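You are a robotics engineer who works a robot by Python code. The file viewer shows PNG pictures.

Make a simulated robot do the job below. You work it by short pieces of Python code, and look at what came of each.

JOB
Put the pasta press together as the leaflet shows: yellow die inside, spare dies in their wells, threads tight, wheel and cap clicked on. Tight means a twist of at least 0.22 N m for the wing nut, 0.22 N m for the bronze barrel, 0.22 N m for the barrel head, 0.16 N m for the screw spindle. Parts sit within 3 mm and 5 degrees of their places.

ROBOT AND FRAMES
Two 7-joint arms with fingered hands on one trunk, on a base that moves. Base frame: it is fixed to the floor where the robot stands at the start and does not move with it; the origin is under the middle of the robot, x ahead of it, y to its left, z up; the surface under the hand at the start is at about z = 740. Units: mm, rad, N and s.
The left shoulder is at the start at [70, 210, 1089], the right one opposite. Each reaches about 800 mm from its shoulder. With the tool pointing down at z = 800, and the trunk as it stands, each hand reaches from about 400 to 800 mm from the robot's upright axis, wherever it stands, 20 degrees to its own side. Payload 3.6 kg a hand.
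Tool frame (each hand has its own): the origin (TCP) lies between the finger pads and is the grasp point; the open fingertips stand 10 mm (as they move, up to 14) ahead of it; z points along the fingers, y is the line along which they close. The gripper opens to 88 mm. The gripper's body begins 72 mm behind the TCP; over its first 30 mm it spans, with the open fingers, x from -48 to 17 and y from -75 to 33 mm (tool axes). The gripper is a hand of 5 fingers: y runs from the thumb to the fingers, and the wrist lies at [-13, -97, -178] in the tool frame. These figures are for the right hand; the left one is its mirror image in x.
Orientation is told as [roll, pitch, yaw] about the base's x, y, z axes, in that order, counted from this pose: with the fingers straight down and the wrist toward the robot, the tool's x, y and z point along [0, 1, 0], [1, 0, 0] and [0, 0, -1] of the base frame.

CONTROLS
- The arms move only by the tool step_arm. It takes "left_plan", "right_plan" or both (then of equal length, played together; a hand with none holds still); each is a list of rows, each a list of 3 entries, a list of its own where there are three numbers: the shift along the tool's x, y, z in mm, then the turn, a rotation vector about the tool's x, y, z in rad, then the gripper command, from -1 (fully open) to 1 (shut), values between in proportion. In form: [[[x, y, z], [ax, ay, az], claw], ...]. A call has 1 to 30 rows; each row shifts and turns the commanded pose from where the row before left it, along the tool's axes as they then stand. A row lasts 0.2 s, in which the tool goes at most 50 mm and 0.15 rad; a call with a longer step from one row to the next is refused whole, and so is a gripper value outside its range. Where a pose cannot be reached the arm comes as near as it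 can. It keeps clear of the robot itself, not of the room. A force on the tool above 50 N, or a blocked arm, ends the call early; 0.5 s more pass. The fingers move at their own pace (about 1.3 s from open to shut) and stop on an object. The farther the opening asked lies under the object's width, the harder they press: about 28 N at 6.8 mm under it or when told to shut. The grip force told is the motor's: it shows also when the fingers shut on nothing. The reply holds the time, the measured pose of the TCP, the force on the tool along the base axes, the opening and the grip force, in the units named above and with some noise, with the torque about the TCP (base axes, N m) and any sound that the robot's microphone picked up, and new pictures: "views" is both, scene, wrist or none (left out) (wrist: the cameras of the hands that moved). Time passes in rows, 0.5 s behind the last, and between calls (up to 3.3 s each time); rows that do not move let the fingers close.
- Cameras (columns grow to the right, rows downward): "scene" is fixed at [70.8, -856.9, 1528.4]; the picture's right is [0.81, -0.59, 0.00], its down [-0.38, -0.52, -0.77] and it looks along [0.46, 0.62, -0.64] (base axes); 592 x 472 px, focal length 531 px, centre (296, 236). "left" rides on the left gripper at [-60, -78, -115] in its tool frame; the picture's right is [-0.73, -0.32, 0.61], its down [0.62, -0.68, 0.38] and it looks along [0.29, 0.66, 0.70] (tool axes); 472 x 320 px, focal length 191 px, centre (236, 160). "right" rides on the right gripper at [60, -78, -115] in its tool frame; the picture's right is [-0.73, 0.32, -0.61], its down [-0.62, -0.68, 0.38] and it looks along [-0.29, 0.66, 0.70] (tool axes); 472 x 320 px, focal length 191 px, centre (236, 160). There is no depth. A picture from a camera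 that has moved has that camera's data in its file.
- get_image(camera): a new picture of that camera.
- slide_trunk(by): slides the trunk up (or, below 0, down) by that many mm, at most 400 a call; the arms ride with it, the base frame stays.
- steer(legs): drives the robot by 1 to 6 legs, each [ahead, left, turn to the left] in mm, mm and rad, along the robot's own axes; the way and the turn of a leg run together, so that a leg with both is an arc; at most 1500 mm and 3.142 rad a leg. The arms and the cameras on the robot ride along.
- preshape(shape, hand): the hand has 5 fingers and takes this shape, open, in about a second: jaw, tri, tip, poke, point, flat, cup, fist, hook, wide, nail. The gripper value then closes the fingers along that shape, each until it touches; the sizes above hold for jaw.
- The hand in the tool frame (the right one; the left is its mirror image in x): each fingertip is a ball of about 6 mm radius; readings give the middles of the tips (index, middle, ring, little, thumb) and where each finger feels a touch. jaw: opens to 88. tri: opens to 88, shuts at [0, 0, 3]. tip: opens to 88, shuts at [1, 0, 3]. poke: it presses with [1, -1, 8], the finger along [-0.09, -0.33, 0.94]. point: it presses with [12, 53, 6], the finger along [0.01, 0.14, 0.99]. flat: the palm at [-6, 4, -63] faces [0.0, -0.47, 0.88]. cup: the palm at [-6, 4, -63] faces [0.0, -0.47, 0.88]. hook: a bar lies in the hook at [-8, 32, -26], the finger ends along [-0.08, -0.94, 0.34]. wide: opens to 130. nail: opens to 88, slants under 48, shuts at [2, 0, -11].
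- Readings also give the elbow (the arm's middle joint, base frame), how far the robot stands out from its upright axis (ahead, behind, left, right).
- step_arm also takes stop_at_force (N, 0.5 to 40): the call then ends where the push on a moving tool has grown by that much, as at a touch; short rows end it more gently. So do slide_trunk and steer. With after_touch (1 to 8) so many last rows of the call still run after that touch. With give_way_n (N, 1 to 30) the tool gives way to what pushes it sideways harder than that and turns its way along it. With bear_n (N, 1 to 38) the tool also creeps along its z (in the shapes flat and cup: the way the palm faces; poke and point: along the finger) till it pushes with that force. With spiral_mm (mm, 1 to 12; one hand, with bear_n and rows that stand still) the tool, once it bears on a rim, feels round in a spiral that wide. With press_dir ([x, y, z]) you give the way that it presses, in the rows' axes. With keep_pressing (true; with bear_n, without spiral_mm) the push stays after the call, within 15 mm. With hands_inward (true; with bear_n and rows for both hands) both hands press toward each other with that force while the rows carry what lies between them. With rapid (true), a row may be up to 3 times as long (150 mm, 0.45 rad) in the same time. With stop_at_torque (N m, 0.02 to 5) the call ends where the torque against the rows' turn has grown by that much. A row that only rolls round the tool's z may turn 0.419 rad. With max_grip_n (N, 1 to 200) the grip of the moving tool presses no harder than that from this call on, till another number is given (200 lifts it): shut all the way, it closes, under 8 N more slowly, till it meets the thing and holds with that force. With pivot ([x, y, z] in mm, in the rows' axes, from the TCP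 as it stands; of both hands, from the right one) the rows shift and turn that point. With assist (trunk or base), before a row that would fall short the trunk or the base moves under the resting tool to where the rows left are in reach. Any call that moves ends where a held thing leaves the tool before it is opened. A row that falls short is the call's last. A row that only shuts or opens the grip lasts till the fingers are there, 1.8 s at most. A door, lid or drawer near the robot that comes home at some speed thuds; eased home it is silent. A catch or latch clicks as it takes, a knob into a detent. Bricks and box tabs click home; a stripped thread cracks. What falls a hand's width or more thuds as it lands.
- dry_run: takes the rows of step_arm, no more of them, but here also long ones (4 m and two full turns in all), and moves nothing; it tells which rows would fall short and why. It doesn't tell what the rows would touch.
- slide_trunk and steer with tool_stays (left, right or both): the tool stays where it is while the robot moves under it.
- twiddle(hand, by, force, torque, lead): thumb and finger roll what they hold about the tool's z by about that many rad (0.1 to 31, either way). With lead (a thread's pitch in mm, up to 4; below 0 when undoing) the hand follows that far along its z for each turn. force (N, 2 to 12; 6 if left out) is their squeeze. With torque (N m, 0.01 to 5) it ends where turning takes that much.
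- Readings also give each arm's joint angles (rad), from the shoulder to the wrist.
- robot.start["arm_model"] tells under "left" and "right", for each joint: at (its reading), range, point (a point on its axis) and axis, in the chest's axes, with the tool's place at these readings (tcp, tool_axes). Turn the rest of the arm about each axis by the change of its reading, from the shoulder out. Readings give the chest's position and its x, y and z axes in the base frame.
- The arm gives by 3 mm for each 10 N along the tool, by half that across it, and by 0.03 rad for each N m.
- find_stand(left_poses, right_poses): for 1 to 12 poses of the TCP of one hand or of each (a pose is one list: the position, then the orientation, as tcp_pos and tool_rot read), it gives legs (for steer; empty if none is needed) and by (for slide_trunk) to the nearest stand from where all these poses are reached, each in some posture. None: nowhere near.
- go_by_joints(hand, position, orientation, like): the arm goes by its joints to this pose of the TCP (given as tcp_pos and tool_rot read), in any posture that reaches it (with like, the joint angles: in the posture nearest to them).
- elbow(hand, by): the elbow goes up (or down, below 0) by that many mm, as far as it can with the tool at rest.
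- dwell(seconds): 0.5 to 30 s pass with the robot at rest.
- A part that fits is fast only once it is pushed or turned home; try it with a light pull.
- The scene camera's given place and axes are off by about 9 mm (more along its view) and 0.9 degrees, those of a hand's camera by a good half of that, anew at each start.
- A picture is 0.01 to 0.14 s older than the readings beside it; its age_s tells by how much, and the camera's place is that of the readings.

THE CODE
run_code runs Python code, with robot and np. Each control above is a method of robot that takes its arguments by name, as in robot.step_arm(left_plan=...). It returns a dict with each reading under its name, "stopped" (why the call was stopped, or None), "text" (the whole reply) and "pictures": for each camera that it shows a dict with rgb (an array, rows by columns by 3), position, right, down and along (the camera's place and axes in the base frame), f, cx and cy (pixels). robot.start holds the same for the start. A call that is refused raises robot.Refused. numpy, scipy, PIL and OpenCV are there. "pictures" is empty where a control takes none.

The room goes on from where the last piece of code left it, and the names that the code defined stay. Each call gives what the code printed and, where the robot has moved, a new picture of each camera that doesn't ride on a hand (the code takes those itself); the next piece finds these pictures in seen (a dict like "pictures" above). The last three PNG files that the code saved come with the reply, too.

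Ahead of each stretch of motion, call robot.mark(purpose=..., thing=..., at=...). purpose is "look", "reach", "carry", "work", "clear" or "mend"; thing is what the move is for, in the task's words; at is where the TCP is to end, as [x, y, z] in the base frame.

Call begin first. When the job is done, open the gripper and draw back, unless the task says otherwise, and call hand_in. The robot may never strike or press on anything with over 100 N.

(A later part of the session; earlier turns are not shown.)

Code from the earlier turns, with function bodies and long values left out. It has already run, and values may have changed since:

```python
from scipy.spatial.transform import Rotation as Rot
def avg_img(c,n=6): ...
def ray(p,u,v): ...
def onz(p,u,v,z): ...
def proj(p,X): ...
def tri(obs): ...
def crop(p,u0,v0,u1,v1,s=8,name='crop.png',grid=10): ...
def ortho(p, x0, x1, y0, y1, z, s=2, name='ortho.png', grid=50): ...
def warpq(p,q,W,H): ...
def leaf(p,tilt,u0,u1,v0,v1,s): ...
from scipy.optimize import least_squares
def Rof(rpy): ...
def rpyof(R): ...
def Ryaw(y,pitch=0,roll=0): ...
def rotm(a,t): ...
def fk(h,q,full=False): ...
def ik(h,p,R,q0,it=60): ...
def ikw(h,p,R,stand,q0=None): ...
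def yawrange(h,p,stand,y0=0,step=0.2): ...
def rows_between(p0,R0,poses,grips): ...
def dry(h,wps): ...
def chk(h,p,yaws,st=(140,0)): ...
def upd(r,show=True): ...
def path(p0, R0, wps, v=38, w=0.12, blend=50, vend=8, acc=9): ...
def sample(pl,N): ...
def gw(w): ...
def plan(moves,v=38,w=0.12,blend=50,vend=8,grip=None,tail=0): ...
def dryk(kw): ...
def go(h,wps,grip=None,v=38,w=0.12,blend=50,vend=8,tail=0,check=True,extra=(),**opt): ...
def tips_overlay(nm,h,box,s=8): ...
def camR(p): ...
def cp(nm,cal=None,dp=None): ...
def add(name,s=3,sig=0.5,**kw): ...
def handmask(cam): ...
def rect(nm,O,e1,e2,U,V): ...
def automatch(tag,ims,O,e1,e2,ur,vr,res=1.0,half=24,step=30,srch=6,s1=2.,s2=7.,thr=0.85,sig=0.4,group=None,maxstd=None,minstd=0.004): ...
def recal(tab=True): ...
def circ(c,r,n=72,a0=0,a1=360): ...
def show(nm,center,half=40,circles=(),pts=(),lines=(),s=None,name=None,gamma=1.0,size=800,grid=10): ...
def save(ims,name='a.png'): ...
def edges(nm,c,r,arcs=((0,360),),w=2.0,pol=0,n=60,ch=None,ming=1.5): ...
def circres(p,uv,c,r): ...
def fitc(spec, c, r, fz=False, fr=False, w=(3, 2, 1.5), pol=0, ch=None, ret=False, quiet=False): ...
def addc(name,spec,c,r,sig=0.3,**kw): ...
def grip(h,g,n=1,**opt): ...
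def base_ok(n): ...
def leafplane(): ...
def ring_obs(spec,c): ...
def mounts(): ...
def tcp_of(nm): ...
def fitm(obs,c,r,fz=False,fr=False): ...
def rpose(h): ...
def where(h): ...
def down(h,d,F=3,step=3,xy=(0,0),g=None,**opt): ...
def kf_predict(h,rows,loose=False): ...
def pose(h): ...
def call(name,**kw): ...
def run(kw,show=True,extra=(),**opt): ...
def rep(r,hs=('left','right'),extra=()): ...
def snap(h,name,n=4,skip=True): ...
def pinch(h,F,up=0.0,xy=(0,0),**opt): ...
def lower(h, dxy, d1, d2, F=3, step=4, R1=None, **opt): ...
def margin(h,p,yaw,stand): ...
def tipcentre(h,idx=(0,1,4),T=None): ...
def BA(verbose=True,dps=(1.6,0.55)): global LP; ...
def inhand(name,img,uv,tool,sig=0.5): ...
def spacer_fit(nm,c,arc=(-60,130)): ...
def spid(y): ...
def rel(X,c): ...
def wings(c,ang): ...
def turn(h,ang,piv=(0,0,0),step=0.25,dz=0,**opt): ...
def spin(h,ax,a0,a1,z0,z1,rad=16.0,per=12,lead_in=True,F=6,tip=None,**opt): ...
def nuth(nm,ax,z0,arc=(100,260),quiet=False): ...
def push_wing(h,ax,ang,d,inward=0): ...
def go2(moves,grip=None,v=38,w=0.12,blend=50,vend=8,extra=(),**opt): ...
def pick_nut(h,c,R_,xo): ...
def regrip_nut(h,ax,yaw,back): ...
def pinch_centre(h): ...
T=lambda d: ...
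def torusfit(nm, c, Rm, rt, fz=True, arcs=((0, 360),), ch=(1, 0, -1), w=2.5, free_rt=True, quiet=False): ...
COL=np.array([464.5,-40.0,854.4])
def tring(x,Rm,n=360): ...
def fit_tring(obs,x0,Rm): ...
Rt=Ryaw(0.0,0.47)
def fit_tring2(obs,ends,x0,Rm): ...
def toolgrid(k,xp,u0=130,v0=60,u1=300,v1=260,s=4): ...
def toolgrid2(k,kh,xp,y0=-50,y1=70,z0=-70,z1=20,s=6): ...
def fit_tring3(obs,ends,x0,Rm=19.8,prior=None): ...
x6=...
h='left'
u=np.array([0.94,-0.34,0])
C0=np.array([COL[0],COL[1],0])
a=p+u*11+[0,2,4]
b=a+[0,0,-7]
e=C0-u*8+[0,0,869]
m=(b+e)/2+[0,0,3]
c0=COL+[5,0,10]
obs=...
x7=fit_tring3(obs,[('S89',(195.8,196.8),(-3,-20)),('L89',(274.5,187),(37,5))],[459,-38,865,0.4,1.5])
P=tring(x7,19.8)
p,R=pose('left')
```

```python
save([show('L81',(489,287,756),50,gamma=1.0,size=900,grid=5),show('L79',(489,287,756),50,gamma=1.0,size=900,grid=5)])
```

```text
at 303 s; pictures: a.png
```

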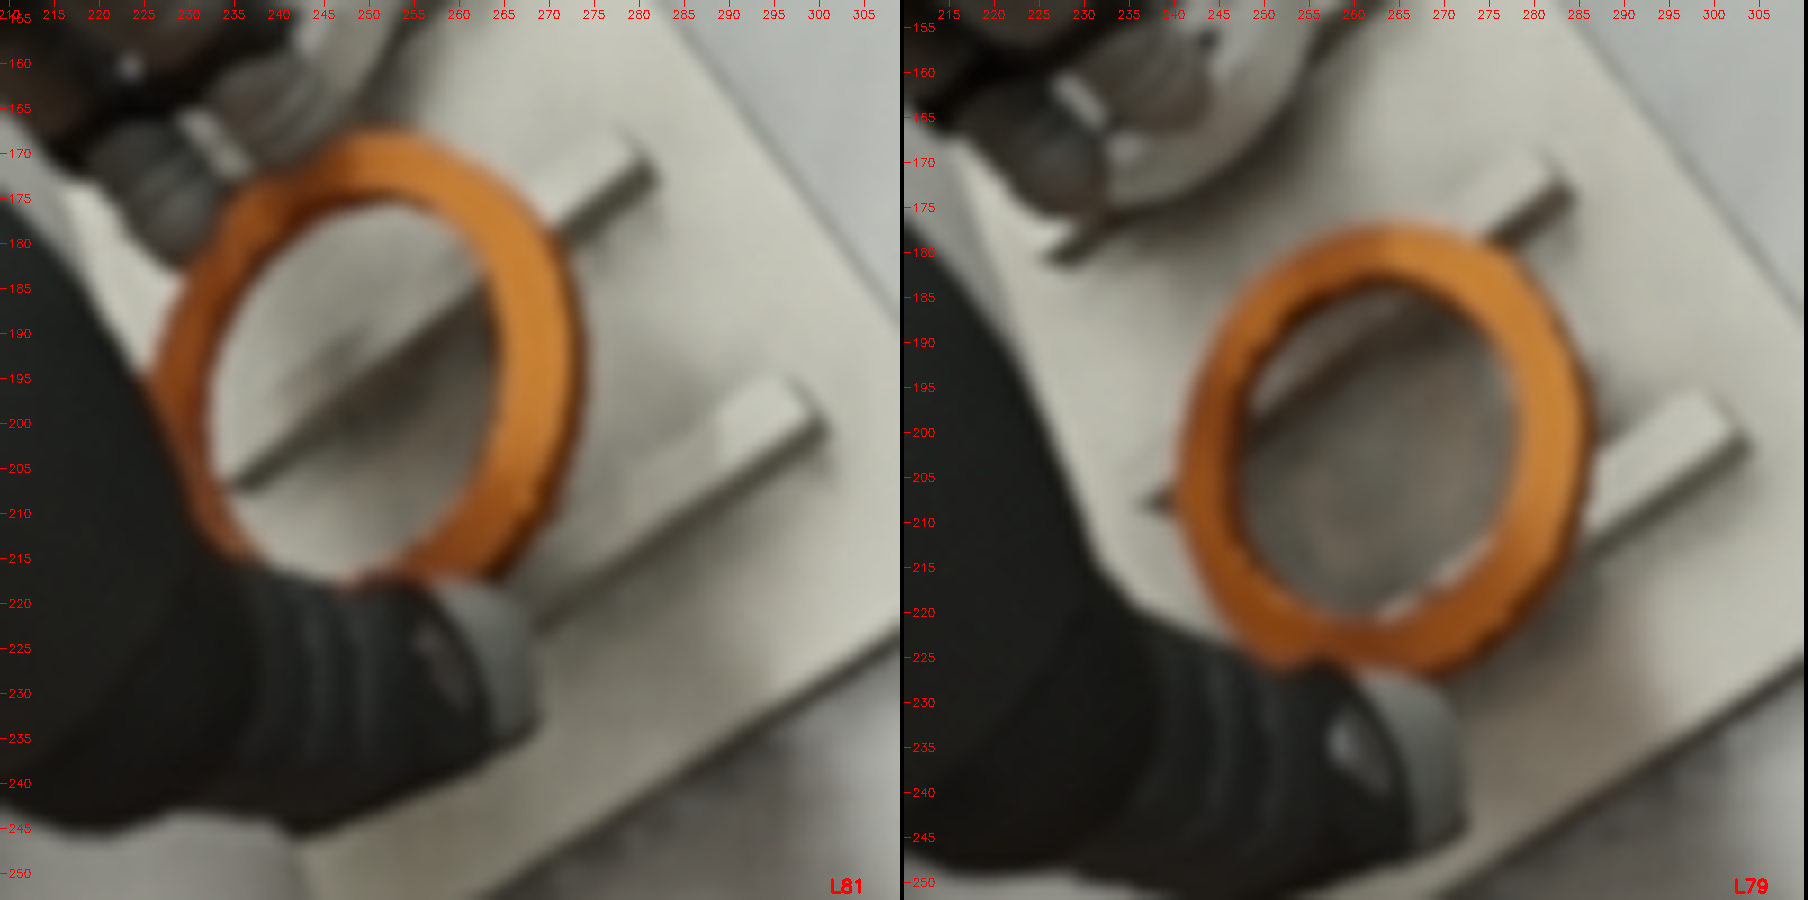

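```python
print('railB near top +y corner',T({'L79':(302,199),'L80':(290.5,192.5),'L16':(292.5,212.3)}))
print('railA near top +y corner',T({'L79':(282.5,171.3),'L80':(270.5,163),'L16':(290.5,192.3)}))
for z in (752,754,756):
    c=cp('L79');print(z,[onz(c,*uv,z).round(1).tolist() for uv in ((302,199),(297.5,195),(282.5,171.3),(279,168),(236.5,206.8))])
c=cp('L79');print('bottom',[onz(c,*uv,746).round(1).tolist() for uv in ((304.2,202.5),(284.6,174.8),(238.5,209.3))])
save([show('R29',(470,287,750),16,size=800,grid=2,pts=[(460,300,746),(460,300,755),(460,274,746),(460,274,755)]),show('S1',(470,287,750),14,size=800,grid=2,pts=[(460,300,746),(460,300,755),(460,274,746),(460,274,755)])])
```

```text
railB near top +y corner (array([454.62, 308.03, 763.04]), [array([ 0.2, -0.1]), array([0.6, 0.2]), array([-0.3, -0.2])])
railA near top +y corner (array([456.83, 274.5 , 757.24]), [array([-0.4, -0.1]), array([0.2, 0.1]), array([0.1, 0.1])])
752 [[456.6, 303.4, 752.0], [457.9, 298.5, 752.0], [457.5, 271.6, 752.0], [458.5, 266.5, 752.0], [516.0, 272.6, 752.0]]
754 [[456.3, 304.3, 754.0], [457.6, 299.4, 754.0], [457.1, 272.9, 754.0], [458.2, 267.8, 754.0], [514.9, 273.9, 754.0]]
756 [[456.0, 305.1, 756.0], [457.2, 300.3, 756.0], [456.8, 274.1, 756.0], [457.8, 269.1, 756.0], [513.7, 275.1, 756.0]]
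bottom [[457.7, 304.5, 746.0], [458.7, 272.4, 746.0], [518.1, 272.8, 746.0]]
at 303 s; pictures: a.png
```

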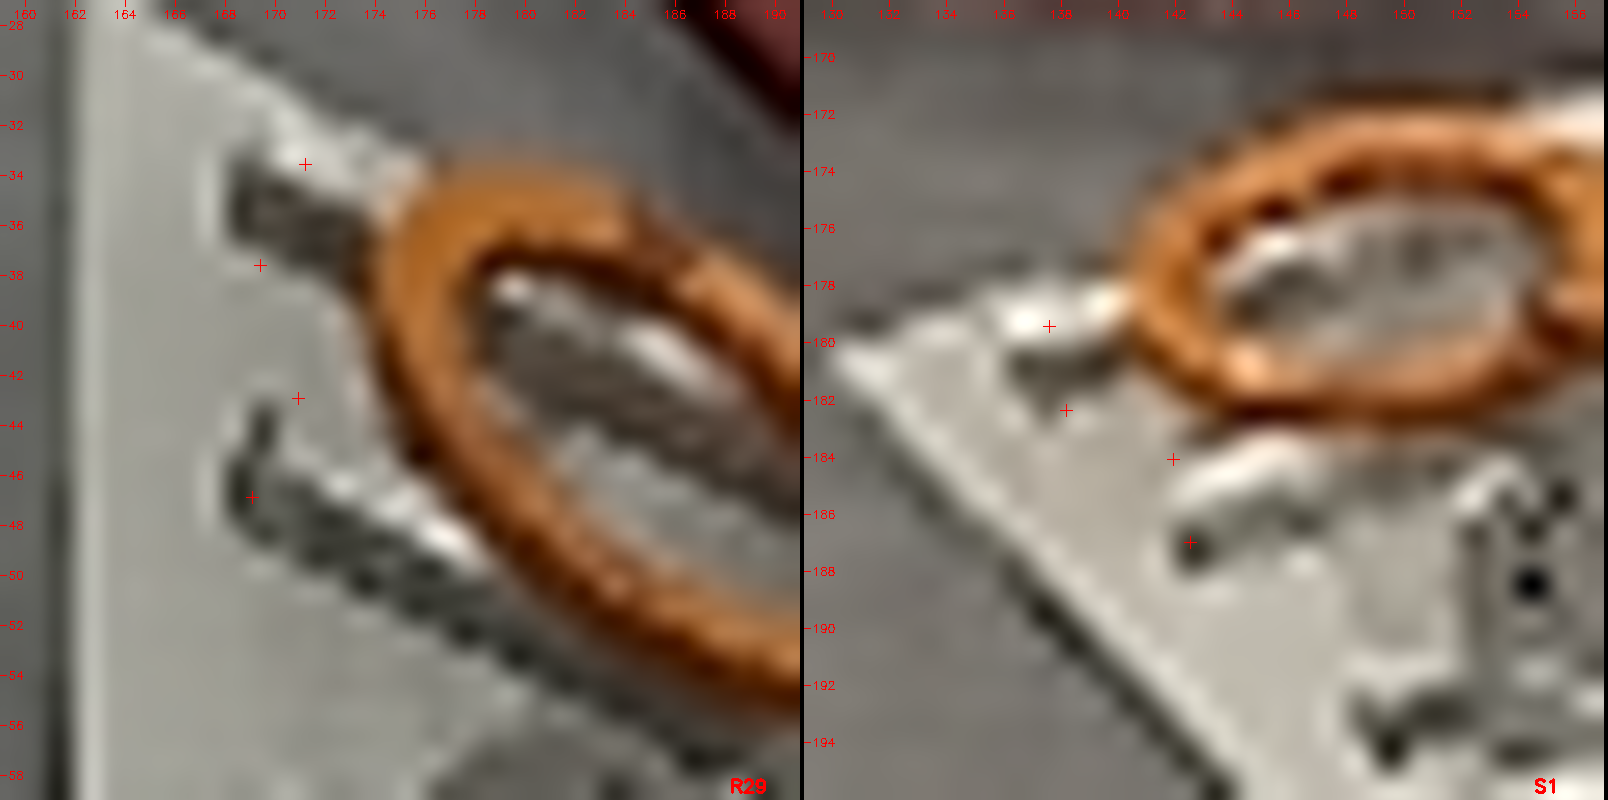

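```python
h='left'
p,R=pose(h);Rr_=Ryaw(0.35,0.05)
robot.mark(purpose='mend',thing='orange gasket',at=[507.5,289.5,772])
go(h,[(p+[0,0,36],R),((490,150,905),Ryaw(0.25,0.05)),((507.5,289.5,880),Rr_),((507.5,289.5,790),Rr_)],v=30,blend=30,vend=5,extra=('fingertips',))
where(h)
snap(h,'L90',n=3);snap('scene','S90',n=3)
rails=[((457,y,755.5),(516,y,755.5)) for y in (274,300)]
c0=np.array([507,287,780])
save([show('L90',c0,60,gamma=0.8,size=900,lines=rails),show('S90',c0,22,gamma=0.7,size=900,lines=rails)])
```

```text
rows 18 t 306.7 stopped: None
  left [506.8, 289.6, 789.6] [-0.003, 0.053, 0.354] F [0.0, 0.1, 0.0] T [-0.01, -0.01, 0.01] w 0.1 gf 4.8
   left_fingertips : [[-7.0, -0.8, 2.0], [8.0, -2.6, 1.3], [21.0, -4.2, -53.9], [30.3, -5.5, -57.9], [-0.9, 0.9, 0.3]]
   left joints allow a turn about the tool's z of : [0.698, -1.396]
  > left [506.72 289.07 789.7 ] [ -2.62  51.82 353.5 ]
at 307 s; pictures: scene, a.png
```

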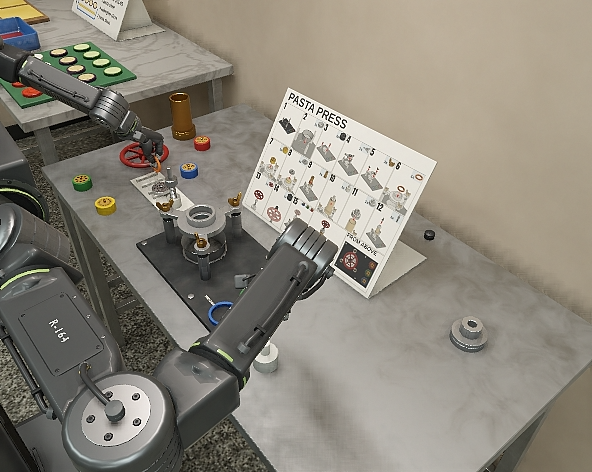

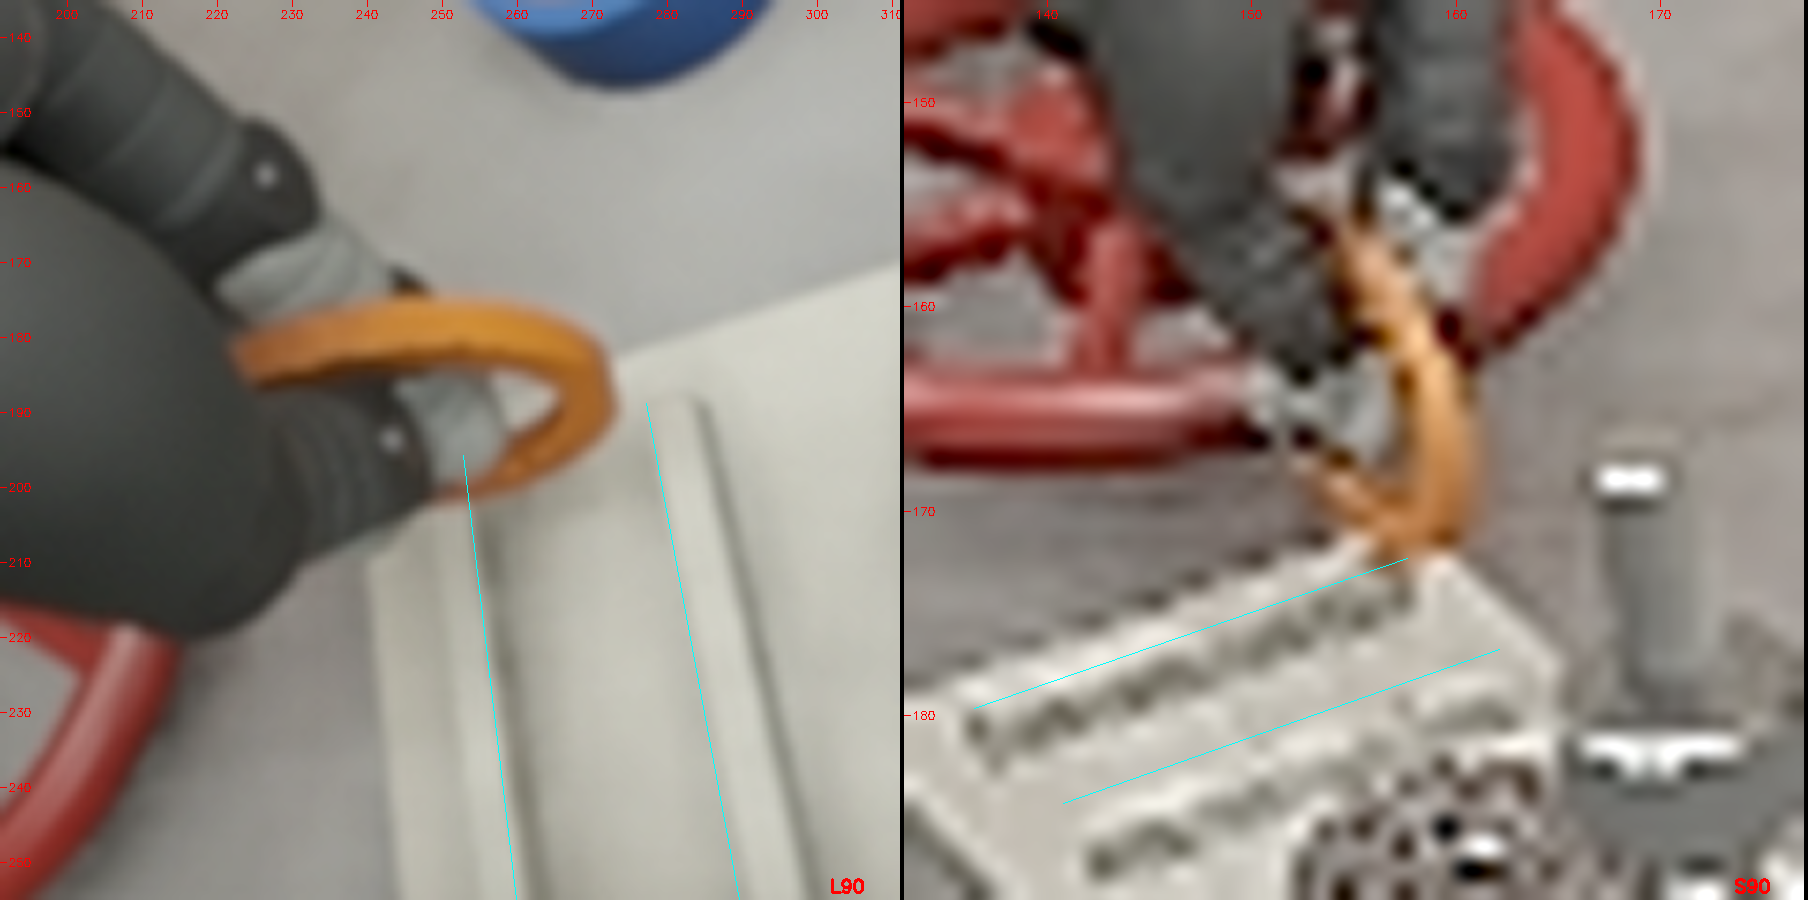

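```python
obs={'L90':[(225,183.5),(235,180),(247,178),(258,178),(267,182),(270,188),(266,194),(258,199)],'S90':[(156,158),(158.5,163),(159.5,168),(158,171),(154.5,169.3)]}
x8=fit_tring3(obs,[('L90',(273.5,188),(37,5)),('S90',(158,172.7),(2,20))],[508,287,790,0.0,1.6])
P=tring(x8,19.8);print(x8[:3])
save([show('L90',c0,50,gamma=0.7,size=640,pts=P[::15]),show('S90',c0,22,gamma=0.7,size=640,pts=P[::15])])
p,R=pose('left');print('tool',R.T@(x8[:3]-p),R.T@(P[P[:,2].argmax()]-p))
```

```text
[ 0.3  0.3  0.3  0.3  0.1  0.   0.1  0.2  0.1  0.   0.1  0.2  0.1  0.  -0.2]
centre [ 44.31 326.95 790.3 ] normal [ 0.99  0.09 -0.11] tilt 84 hi [ 46.51 327.16 809.98] lo [ 42.12 326.74 770.62]
[508.81 286.95 790.3 ]
tool [-2.72  1.2  -0.66] [ -3.33   2.3  -20.42]
at 307 s; pictures: a.png
```

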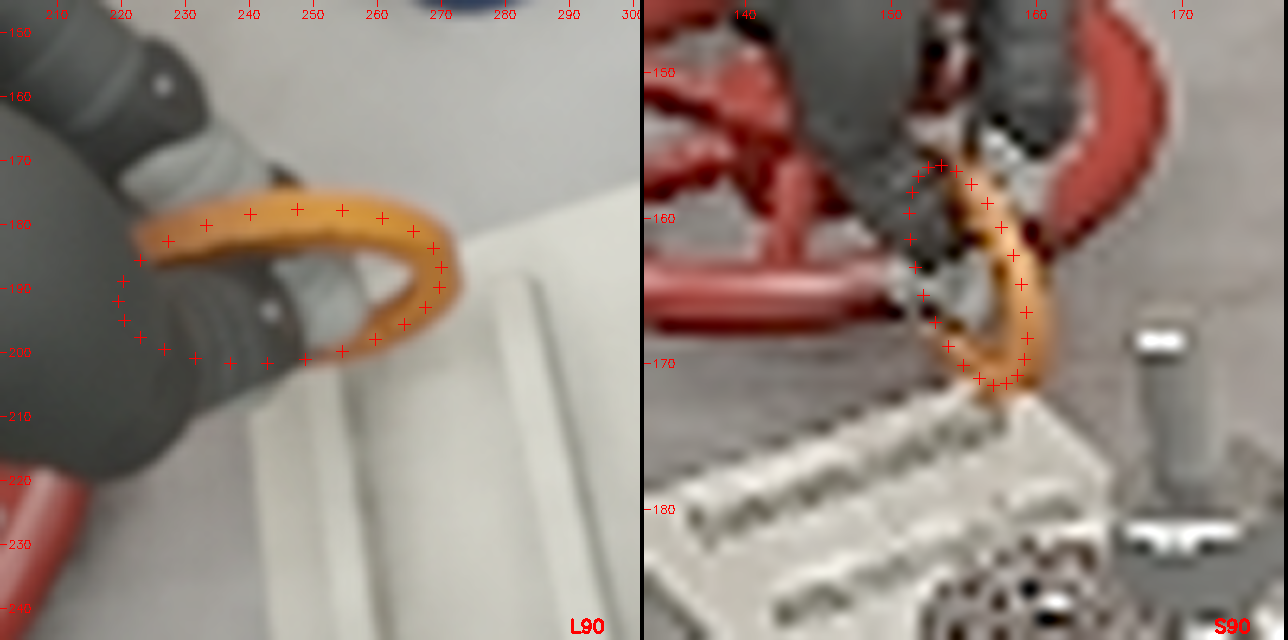

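```python
h='left'
p,R=pose(h)
a=p+[2,0,-19]
go(h,[(a,Rr_)],v=8,vend=3,check=False,stop_at_force=4)
go(h,[(a+[-16,0,-1.5],Rr_)],v=6,vend=3,check=False,stop_at_force=4)
where(h)
snap(h,'L91',n=2);snap('scene','S91',n=2)
c0=np.array([497,287,768])
save([show('L91',c0,55,gamma=0.8,size=800,lines=rails),show('S91',c0,22,gamma=0.7,size=800,lines=rails)])
```

```text
rows 3 t 308.0 stopped: None
  left [508.8, 288.9, 772.5] [0.002, 0.048, 0.346] F [0.1, 0.3, -0.6] T [0.01, -0.01, 0.0] w 0.1 gf 4.7
   left joints allow a turn about the tool's z of : [0.698, -1.571]
rows 3 t 309.2 stopped: None
  left [492.5, 290.8, 768.0] [0.002, 0.048, 0.348] F [-0.1, -0.2, -0.7] T [0.04, 0.0, 0.01] w 0.1 gf 5.4
   left joints allow a turn about the tool's z of : [0.698, -1.571]
  > left [492.79 289.74 769.15] [  1.    49.35 349.09]
at 309 s; pictures: scene, a.png
```

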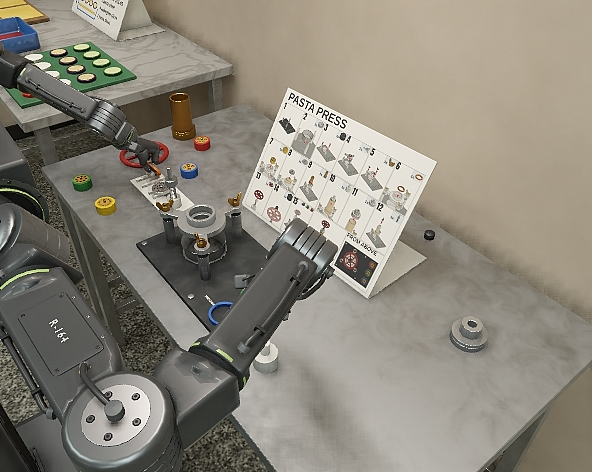

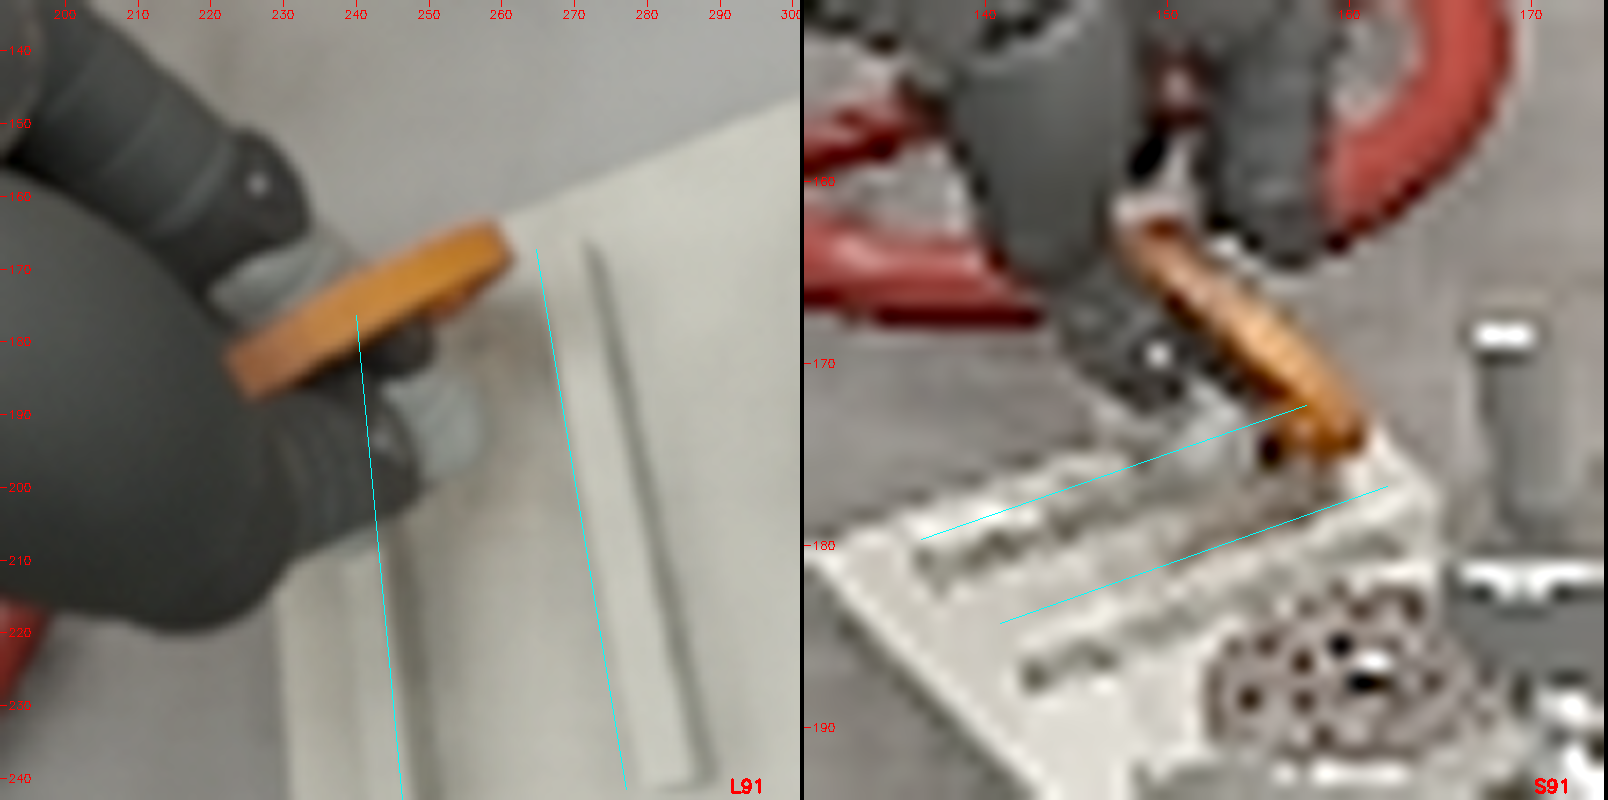

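```python
obs={'L91':[(225,184),(235,178),(247,171.5),(257,167),(254,174)],'S91':[(149,163.5),(152.5,166),(156,169),(159.3,173.3),(157.5,174.3)]}
x9=fit_tring3(obs,[('L91',(260.7,165.5),(30,-16)),('S91',(160.3,174.8),(10,10)),('S91',(147.5,162.3),(-10,-10))],[501,287,775,0.0,1.1])
P=tring(x9,19.8);print(x9[:3],P[P[:,2].argmin()],P[P[:,2].argmax()])
save([show('L91',c0,50,gamma=0.7,size=640,pts=P[::15]),show('S91',c0,22,gamma=0.7,size=640,pts=P[::15])])
```

```text
[0.4 1.4 0.3 1.3 0.9 0.  0.2 0.  0.2 1.2 0.2 0.2 0.1]
centre [ 41.49 331.36 775.97] normal [ 0.84 -0.06  0.54] tilt 58 hi [ 30.9  332.07 792.68] lo [ 52.09 330.66 759.26]
[505.99 291.36 775.97] [516.59 290.66 759.26] [495.4  292.07 792.68]
at 309 s; pictures: a.png
```

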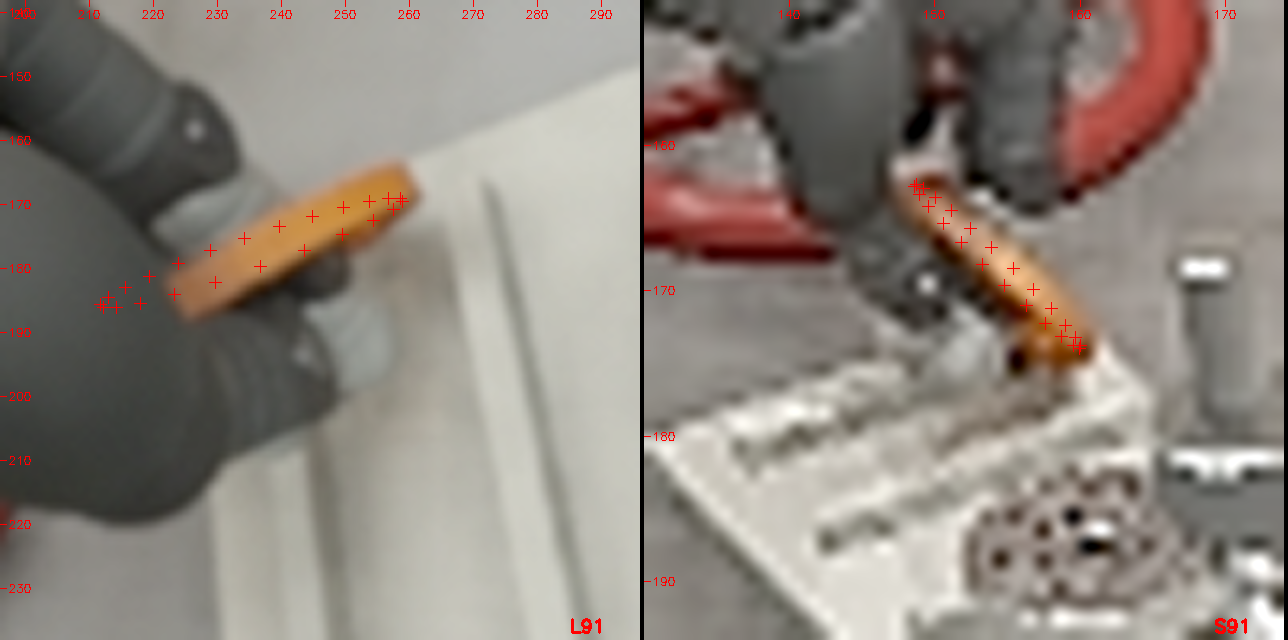

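```python
h='left'
p,R=pose(h);f0=p+R@np.array([0,-1.5,2]);N=9;poses=[];gs=[]
for i in range(1,N+1):
    s=i/N;w=58*s;Ri=Ryaw(0.35*(1-s),0.05*(1-s));yf=6+w/2 if i>1 else 5
    poses.append((f0+[0,-1.5*s,2.5*s]-Ri@np.array([0,yf,2]),Ri));gs.append(gw(w))
r=run({h+'_plan':rows_between(p,R,poses,gs)},extra=('fingertips',))
where(h)
snap(h,'L92',n=3);snap('scene','S92',n=2)
c0=np.array([490,287,760])
save([show('L92',c0,55,gamma=0.8,size=800,lines=rails),show('S92',c0,22,gamma=0.7,size=800,lines=rails)])
```

```text
rows 9 t 311.6 stopped: None
  left [457.0, 287.3, 771.1] [-0.004, 0.0, 0.001] F [-0.7, 0.0, -0.1] T [0.01, -0.03, -0.04] w 56.7 gf 0.0
   left_fingertips : [[-7.3, 34.4, 2.8], [6.8, 34.3, 3.1], [20.8, -6.2, -47.3], [31.2, -7.3, -51.8], [0.8, -35.3, 3.0]]
   left joints allow a turn about the tool's z of : [0.349, -1.222]
  > left [456.48 287.74 771.22] [-1.76  0.03  0.17]
at 312 s; pictures: scene, a.png
```

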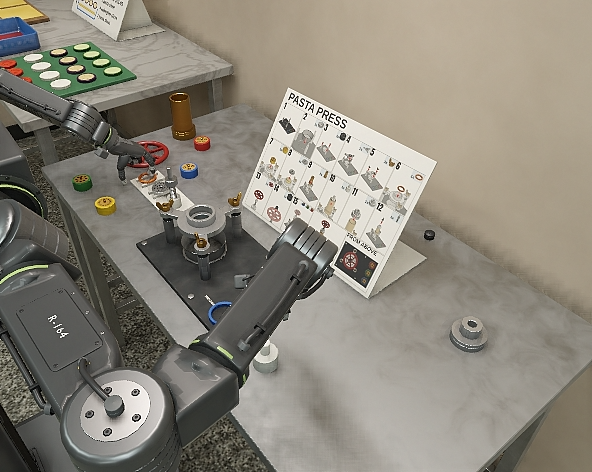

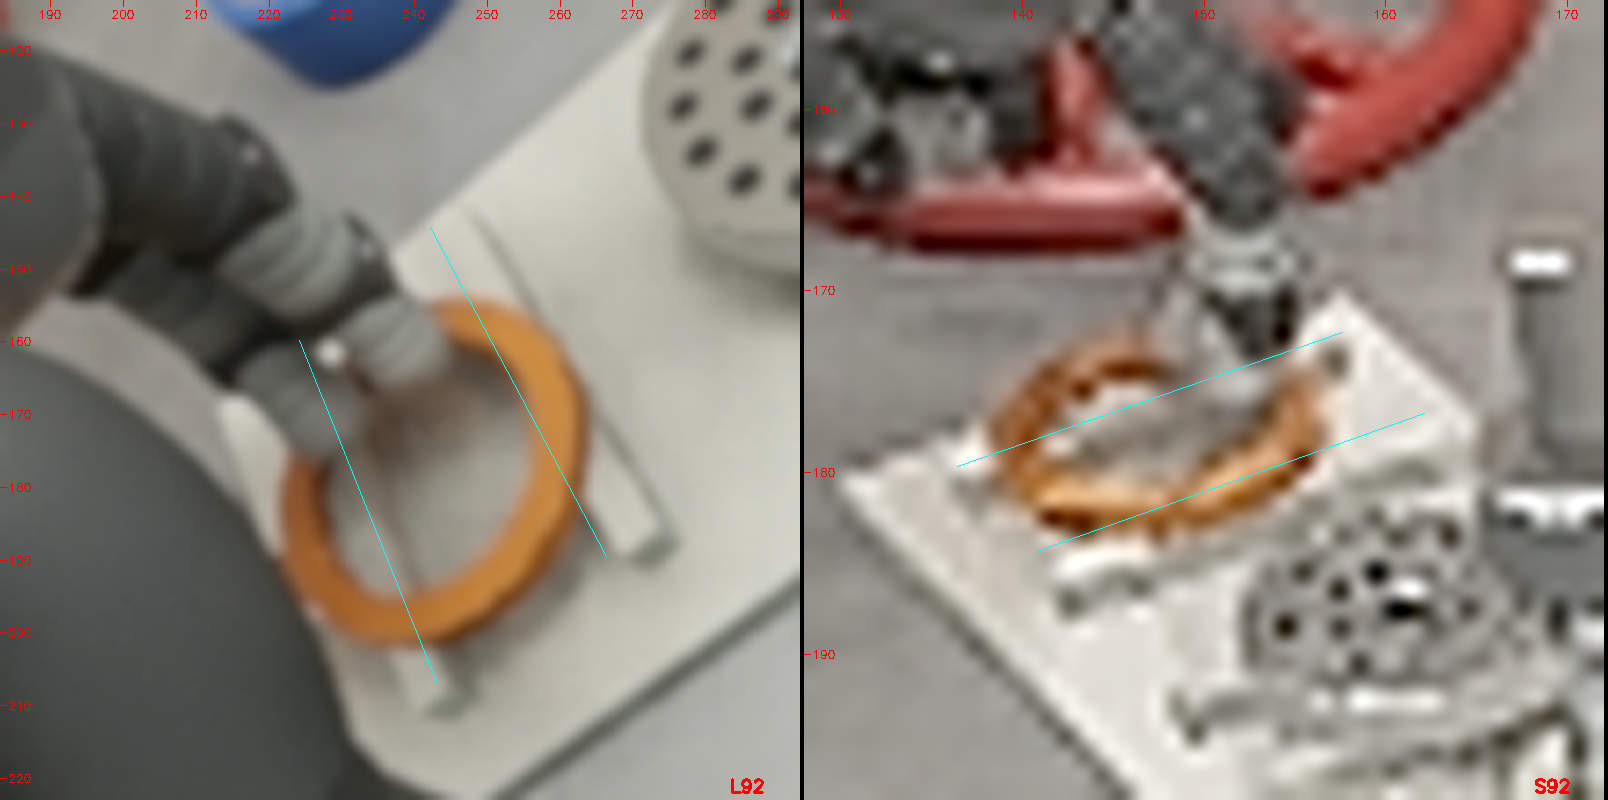

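```python
t=torusfit('L92',[483,290,758.2],19.8,2.85,free_rt=False,w=4)
t=torusfit('L92',t[:3],19.8,2.85,free_rt=False,w=2)
tz=torusfit('L92',t[:3],19.8,2.85,free_rt=False,fz=False,w=2)
obs={'L92':[(246,156),(254,158.5),(259.5,168),(259,180),(253,191),(243,197.5),(233,197),(226,190),(224.7,181)],'S92':[(146,174),(141.5,175.3),(139.5,178.5),(142,181.3),(147,182),(152,180.5),(155.3,177.5)]}
xa=fit_tring3(obs,[],[483,290,758.5,0,0]);print(xa)
sv=fitc({'L92':None,'L79':[(30,250)]},(488.5,221.5,763.9),22.5,w=(3,2,1.5))
save([show('L92',c0,55,gamma=0.8,size=800,lines=rails,circles=[(t[:3]+[0,0,2.4],22.4),(t[:3]+[0,0,2.4],17.2)]),show('L92',(488.5,221.5,763.9),45,gamma=0.8,size=800,circles=[(sv[:3],sv[3]),(sv[:3]-[0,0,8],sv[3])],pts=[sv[:3]])])
```

```text
torus [481.38 288.98 758.2   19.8    2.85] 92 0.18
torus [481.35 288.96 758.2   19.8    2.85] 101 0.16
torus [480.98 288.74 758.71  19.8    2.85] 102 0.16
[0.3 0.3 0.1 0.  0.1 0.2 0.3 0.3 0.1 0.3 0.1 0.1 0.2 0.  0.1 0.3]
centre [ 17.26 328.47 758.4 ] normal [-0.05  0.    1.  ] tilt 3 hi [ 36.96 326.75 759.34] lo [ -2.45 330.2  757.47]
[481.76 288.47 758.4   -0.    -0.05]
circle [489.1  221.02 762.18  22.97] n 83 med 0.27
at 312 s; pictures: a.png
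```

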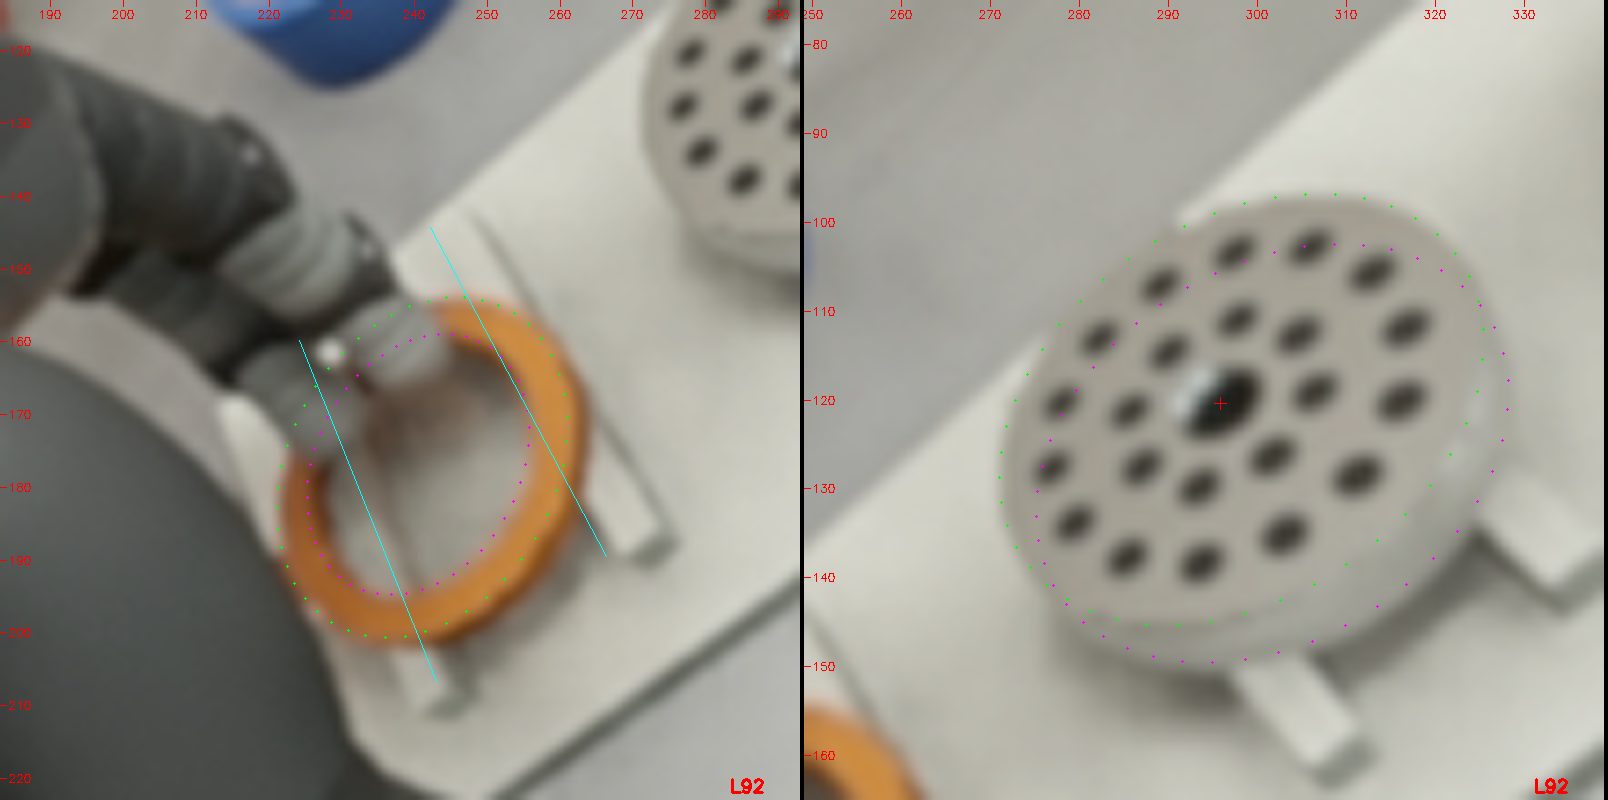

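```python
h='left'
R0=Ryaw(0)
robot.mark(purpose='mend',thing='orange gasket',at=[481.6,287.5,760.8])
p,R=pose(h)
go(h,[(p+[4,0,6],R0),((481.8,287.5,777),R0),((481.8,287.5,769),R0)],grip=(gw(53),0.3),v=12,blend=5,vend=4,check=False)
p,R=pose(h)
r=down(h,p[2]-760.7,4,3,xy=(481.8-p[0],287.5-p[1]))
where(h)
if not r['stopped']:
    r=pinch(h,4)
    where(h)
snap(h,'L93',n=3)
t=torusfit('L93',[481.3,288,758.2],19.8,2.85,free_rt=False,w=2.5)
p,R=pose(h);print('tool',R.T@(t[:3]-p))
save([show('L93',t[:3],55,gamma=0.8,size=800,lines=rails,circles=[(t[:3]+[0,0,2.4],22.4),(t[:3]+[0,0,2.4],17.2)])])
```

```text
rows 4 t 312.9 stopped: None
  left [482.7, 287.4, 769.9] [0.003, 0.001, 0.0] F [-1.0, 0.4, 0.1] T [-0.02, -0.02, -0.03] w 52.8 gf 0.1
   left joints allow a turn about the tool's z of : [0.349, -2.094]
rows 3 t 314.0 stopped: None
  left [482.5, 287.6, 760.3] [0.003, -0.001, 0.0] F [-0.1, -0.7, 0.0] T [0.01, 0.0, 0.02] w 52.8 gf 0.0
   left_touch : [None, [11.9, 31.8, 4.7], None, None, None]
   left joints allow a turn about the tool's z of : [0.349, -2.094]
  > left [481.9  287.72 760.83] [ 2.13 -0.48  0.29]
rows 1 t 315.3 stopped: None
  left [482.3, 287.6, 760.2] [0.003, -0.001, 0.0] F [-0.1, -0.5, 0.5] T [0.01, -0.01, 0.0] w 40.7 gf 3.7
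   left_mean force : [0.01, -0.49, 0.45]
   left_fingertips : [[-6.7, 26.3, 3.0], [7.2, 27.5, 2.9], [20.9, -6.2, -48.8], [29.6, -6.9, -53.1], [-0.3, -26.7, 2.5]]
   left_touch : [[-6.2, 22.3, 2.7], [7.2, 22.7, 2.7], None, None, [-1.3, -22.8, 2.3]]
   left joints allow a turn about the tool's z of : [0.349, -2.094]
  > left [481.9  287.82 760.86] [ 2.53 -0.64  0.3 ]
torus [482.87 289.06 758.2   19.8    2.85] 76 0.29
tool [1.23 0.96 2.66]
at 315 s; pictures: scene, a.png
```

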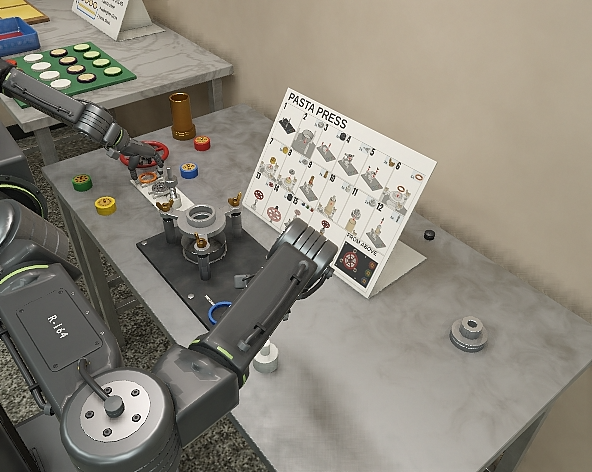

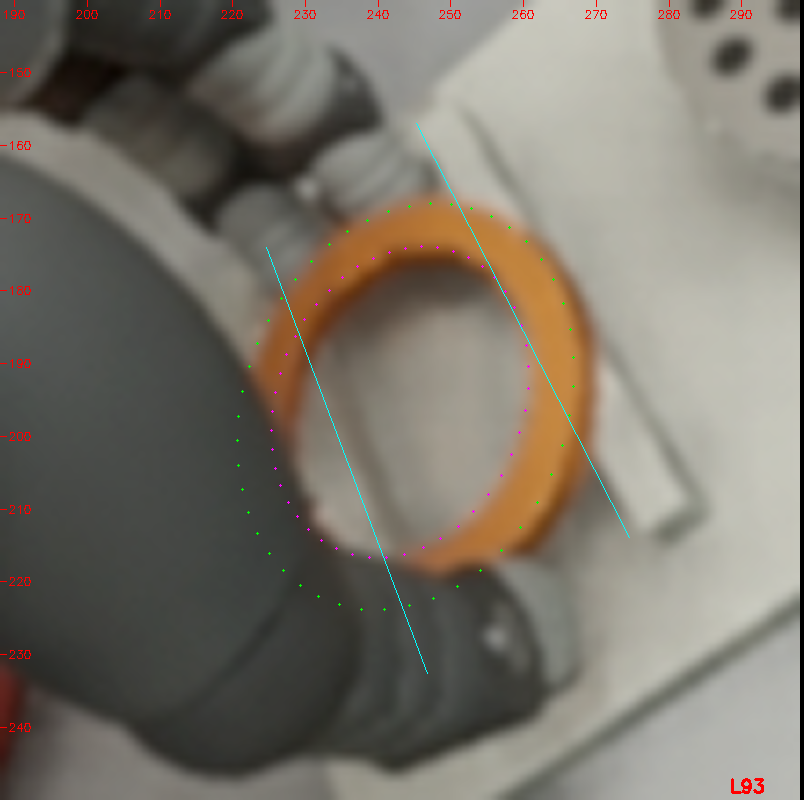

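```python
h='left'
p,R=pose(h)
robot.mark(purpose='carry',thing='orange gasket',at=[463.7,-41,866])
go(h,[(p+[0,0,30],R0),((481,280,895),R0),((463.7,-41,895),R0),((463.7,-41,869),R0)],blend=35,vend=4,extra=('fingertips',))
where(h)
snap(h,'L94',n=3);snap('right','R94',n=3)
p,R=pose(h);gc=p+R@np.array([1,0.9,0.2])
save([show('L94',COL+[0,0,8],45,gamma=1.0,size=900,circles=[(COL,23.6),(COL,30),(gc,22.4)],grid=5),show('R94',COL+[0,0,8],22,gamma=0.9,size=900,grid=5,circles=[(COL,23.6),(COL,30),(gc,22.4)])])
```

```text
rows 16 t 319.1 stopped: None
  left [463.5, -41.6, 867.7] [-0.003, 0.003, 0.002] F [-0.5, -0.7, -0.3] T [0.02, 0.0, 0.01] w 40.0 gf 4.1
   left_fingertips : [[-6.9, 25.5, 3.0], [7.0, 25.8, 3.8], [21.3, -5.3, -51.8], [29.9, -6.3, -57.1], [-0.4, -26.6, 2.6]]
   left_touch : [[-7.6, 21.3, 3.3], [4.6, 21.9, 3.5], None, None, [-0.8, -23.1, 1.9]]
   left joints allow a turn about the tool's z of : [1.222, -1.745]
  > left [463.19 -41.57 868.69] [-1.99  1.7   1.44]
at 319 s; pictures: scene, a.png
```

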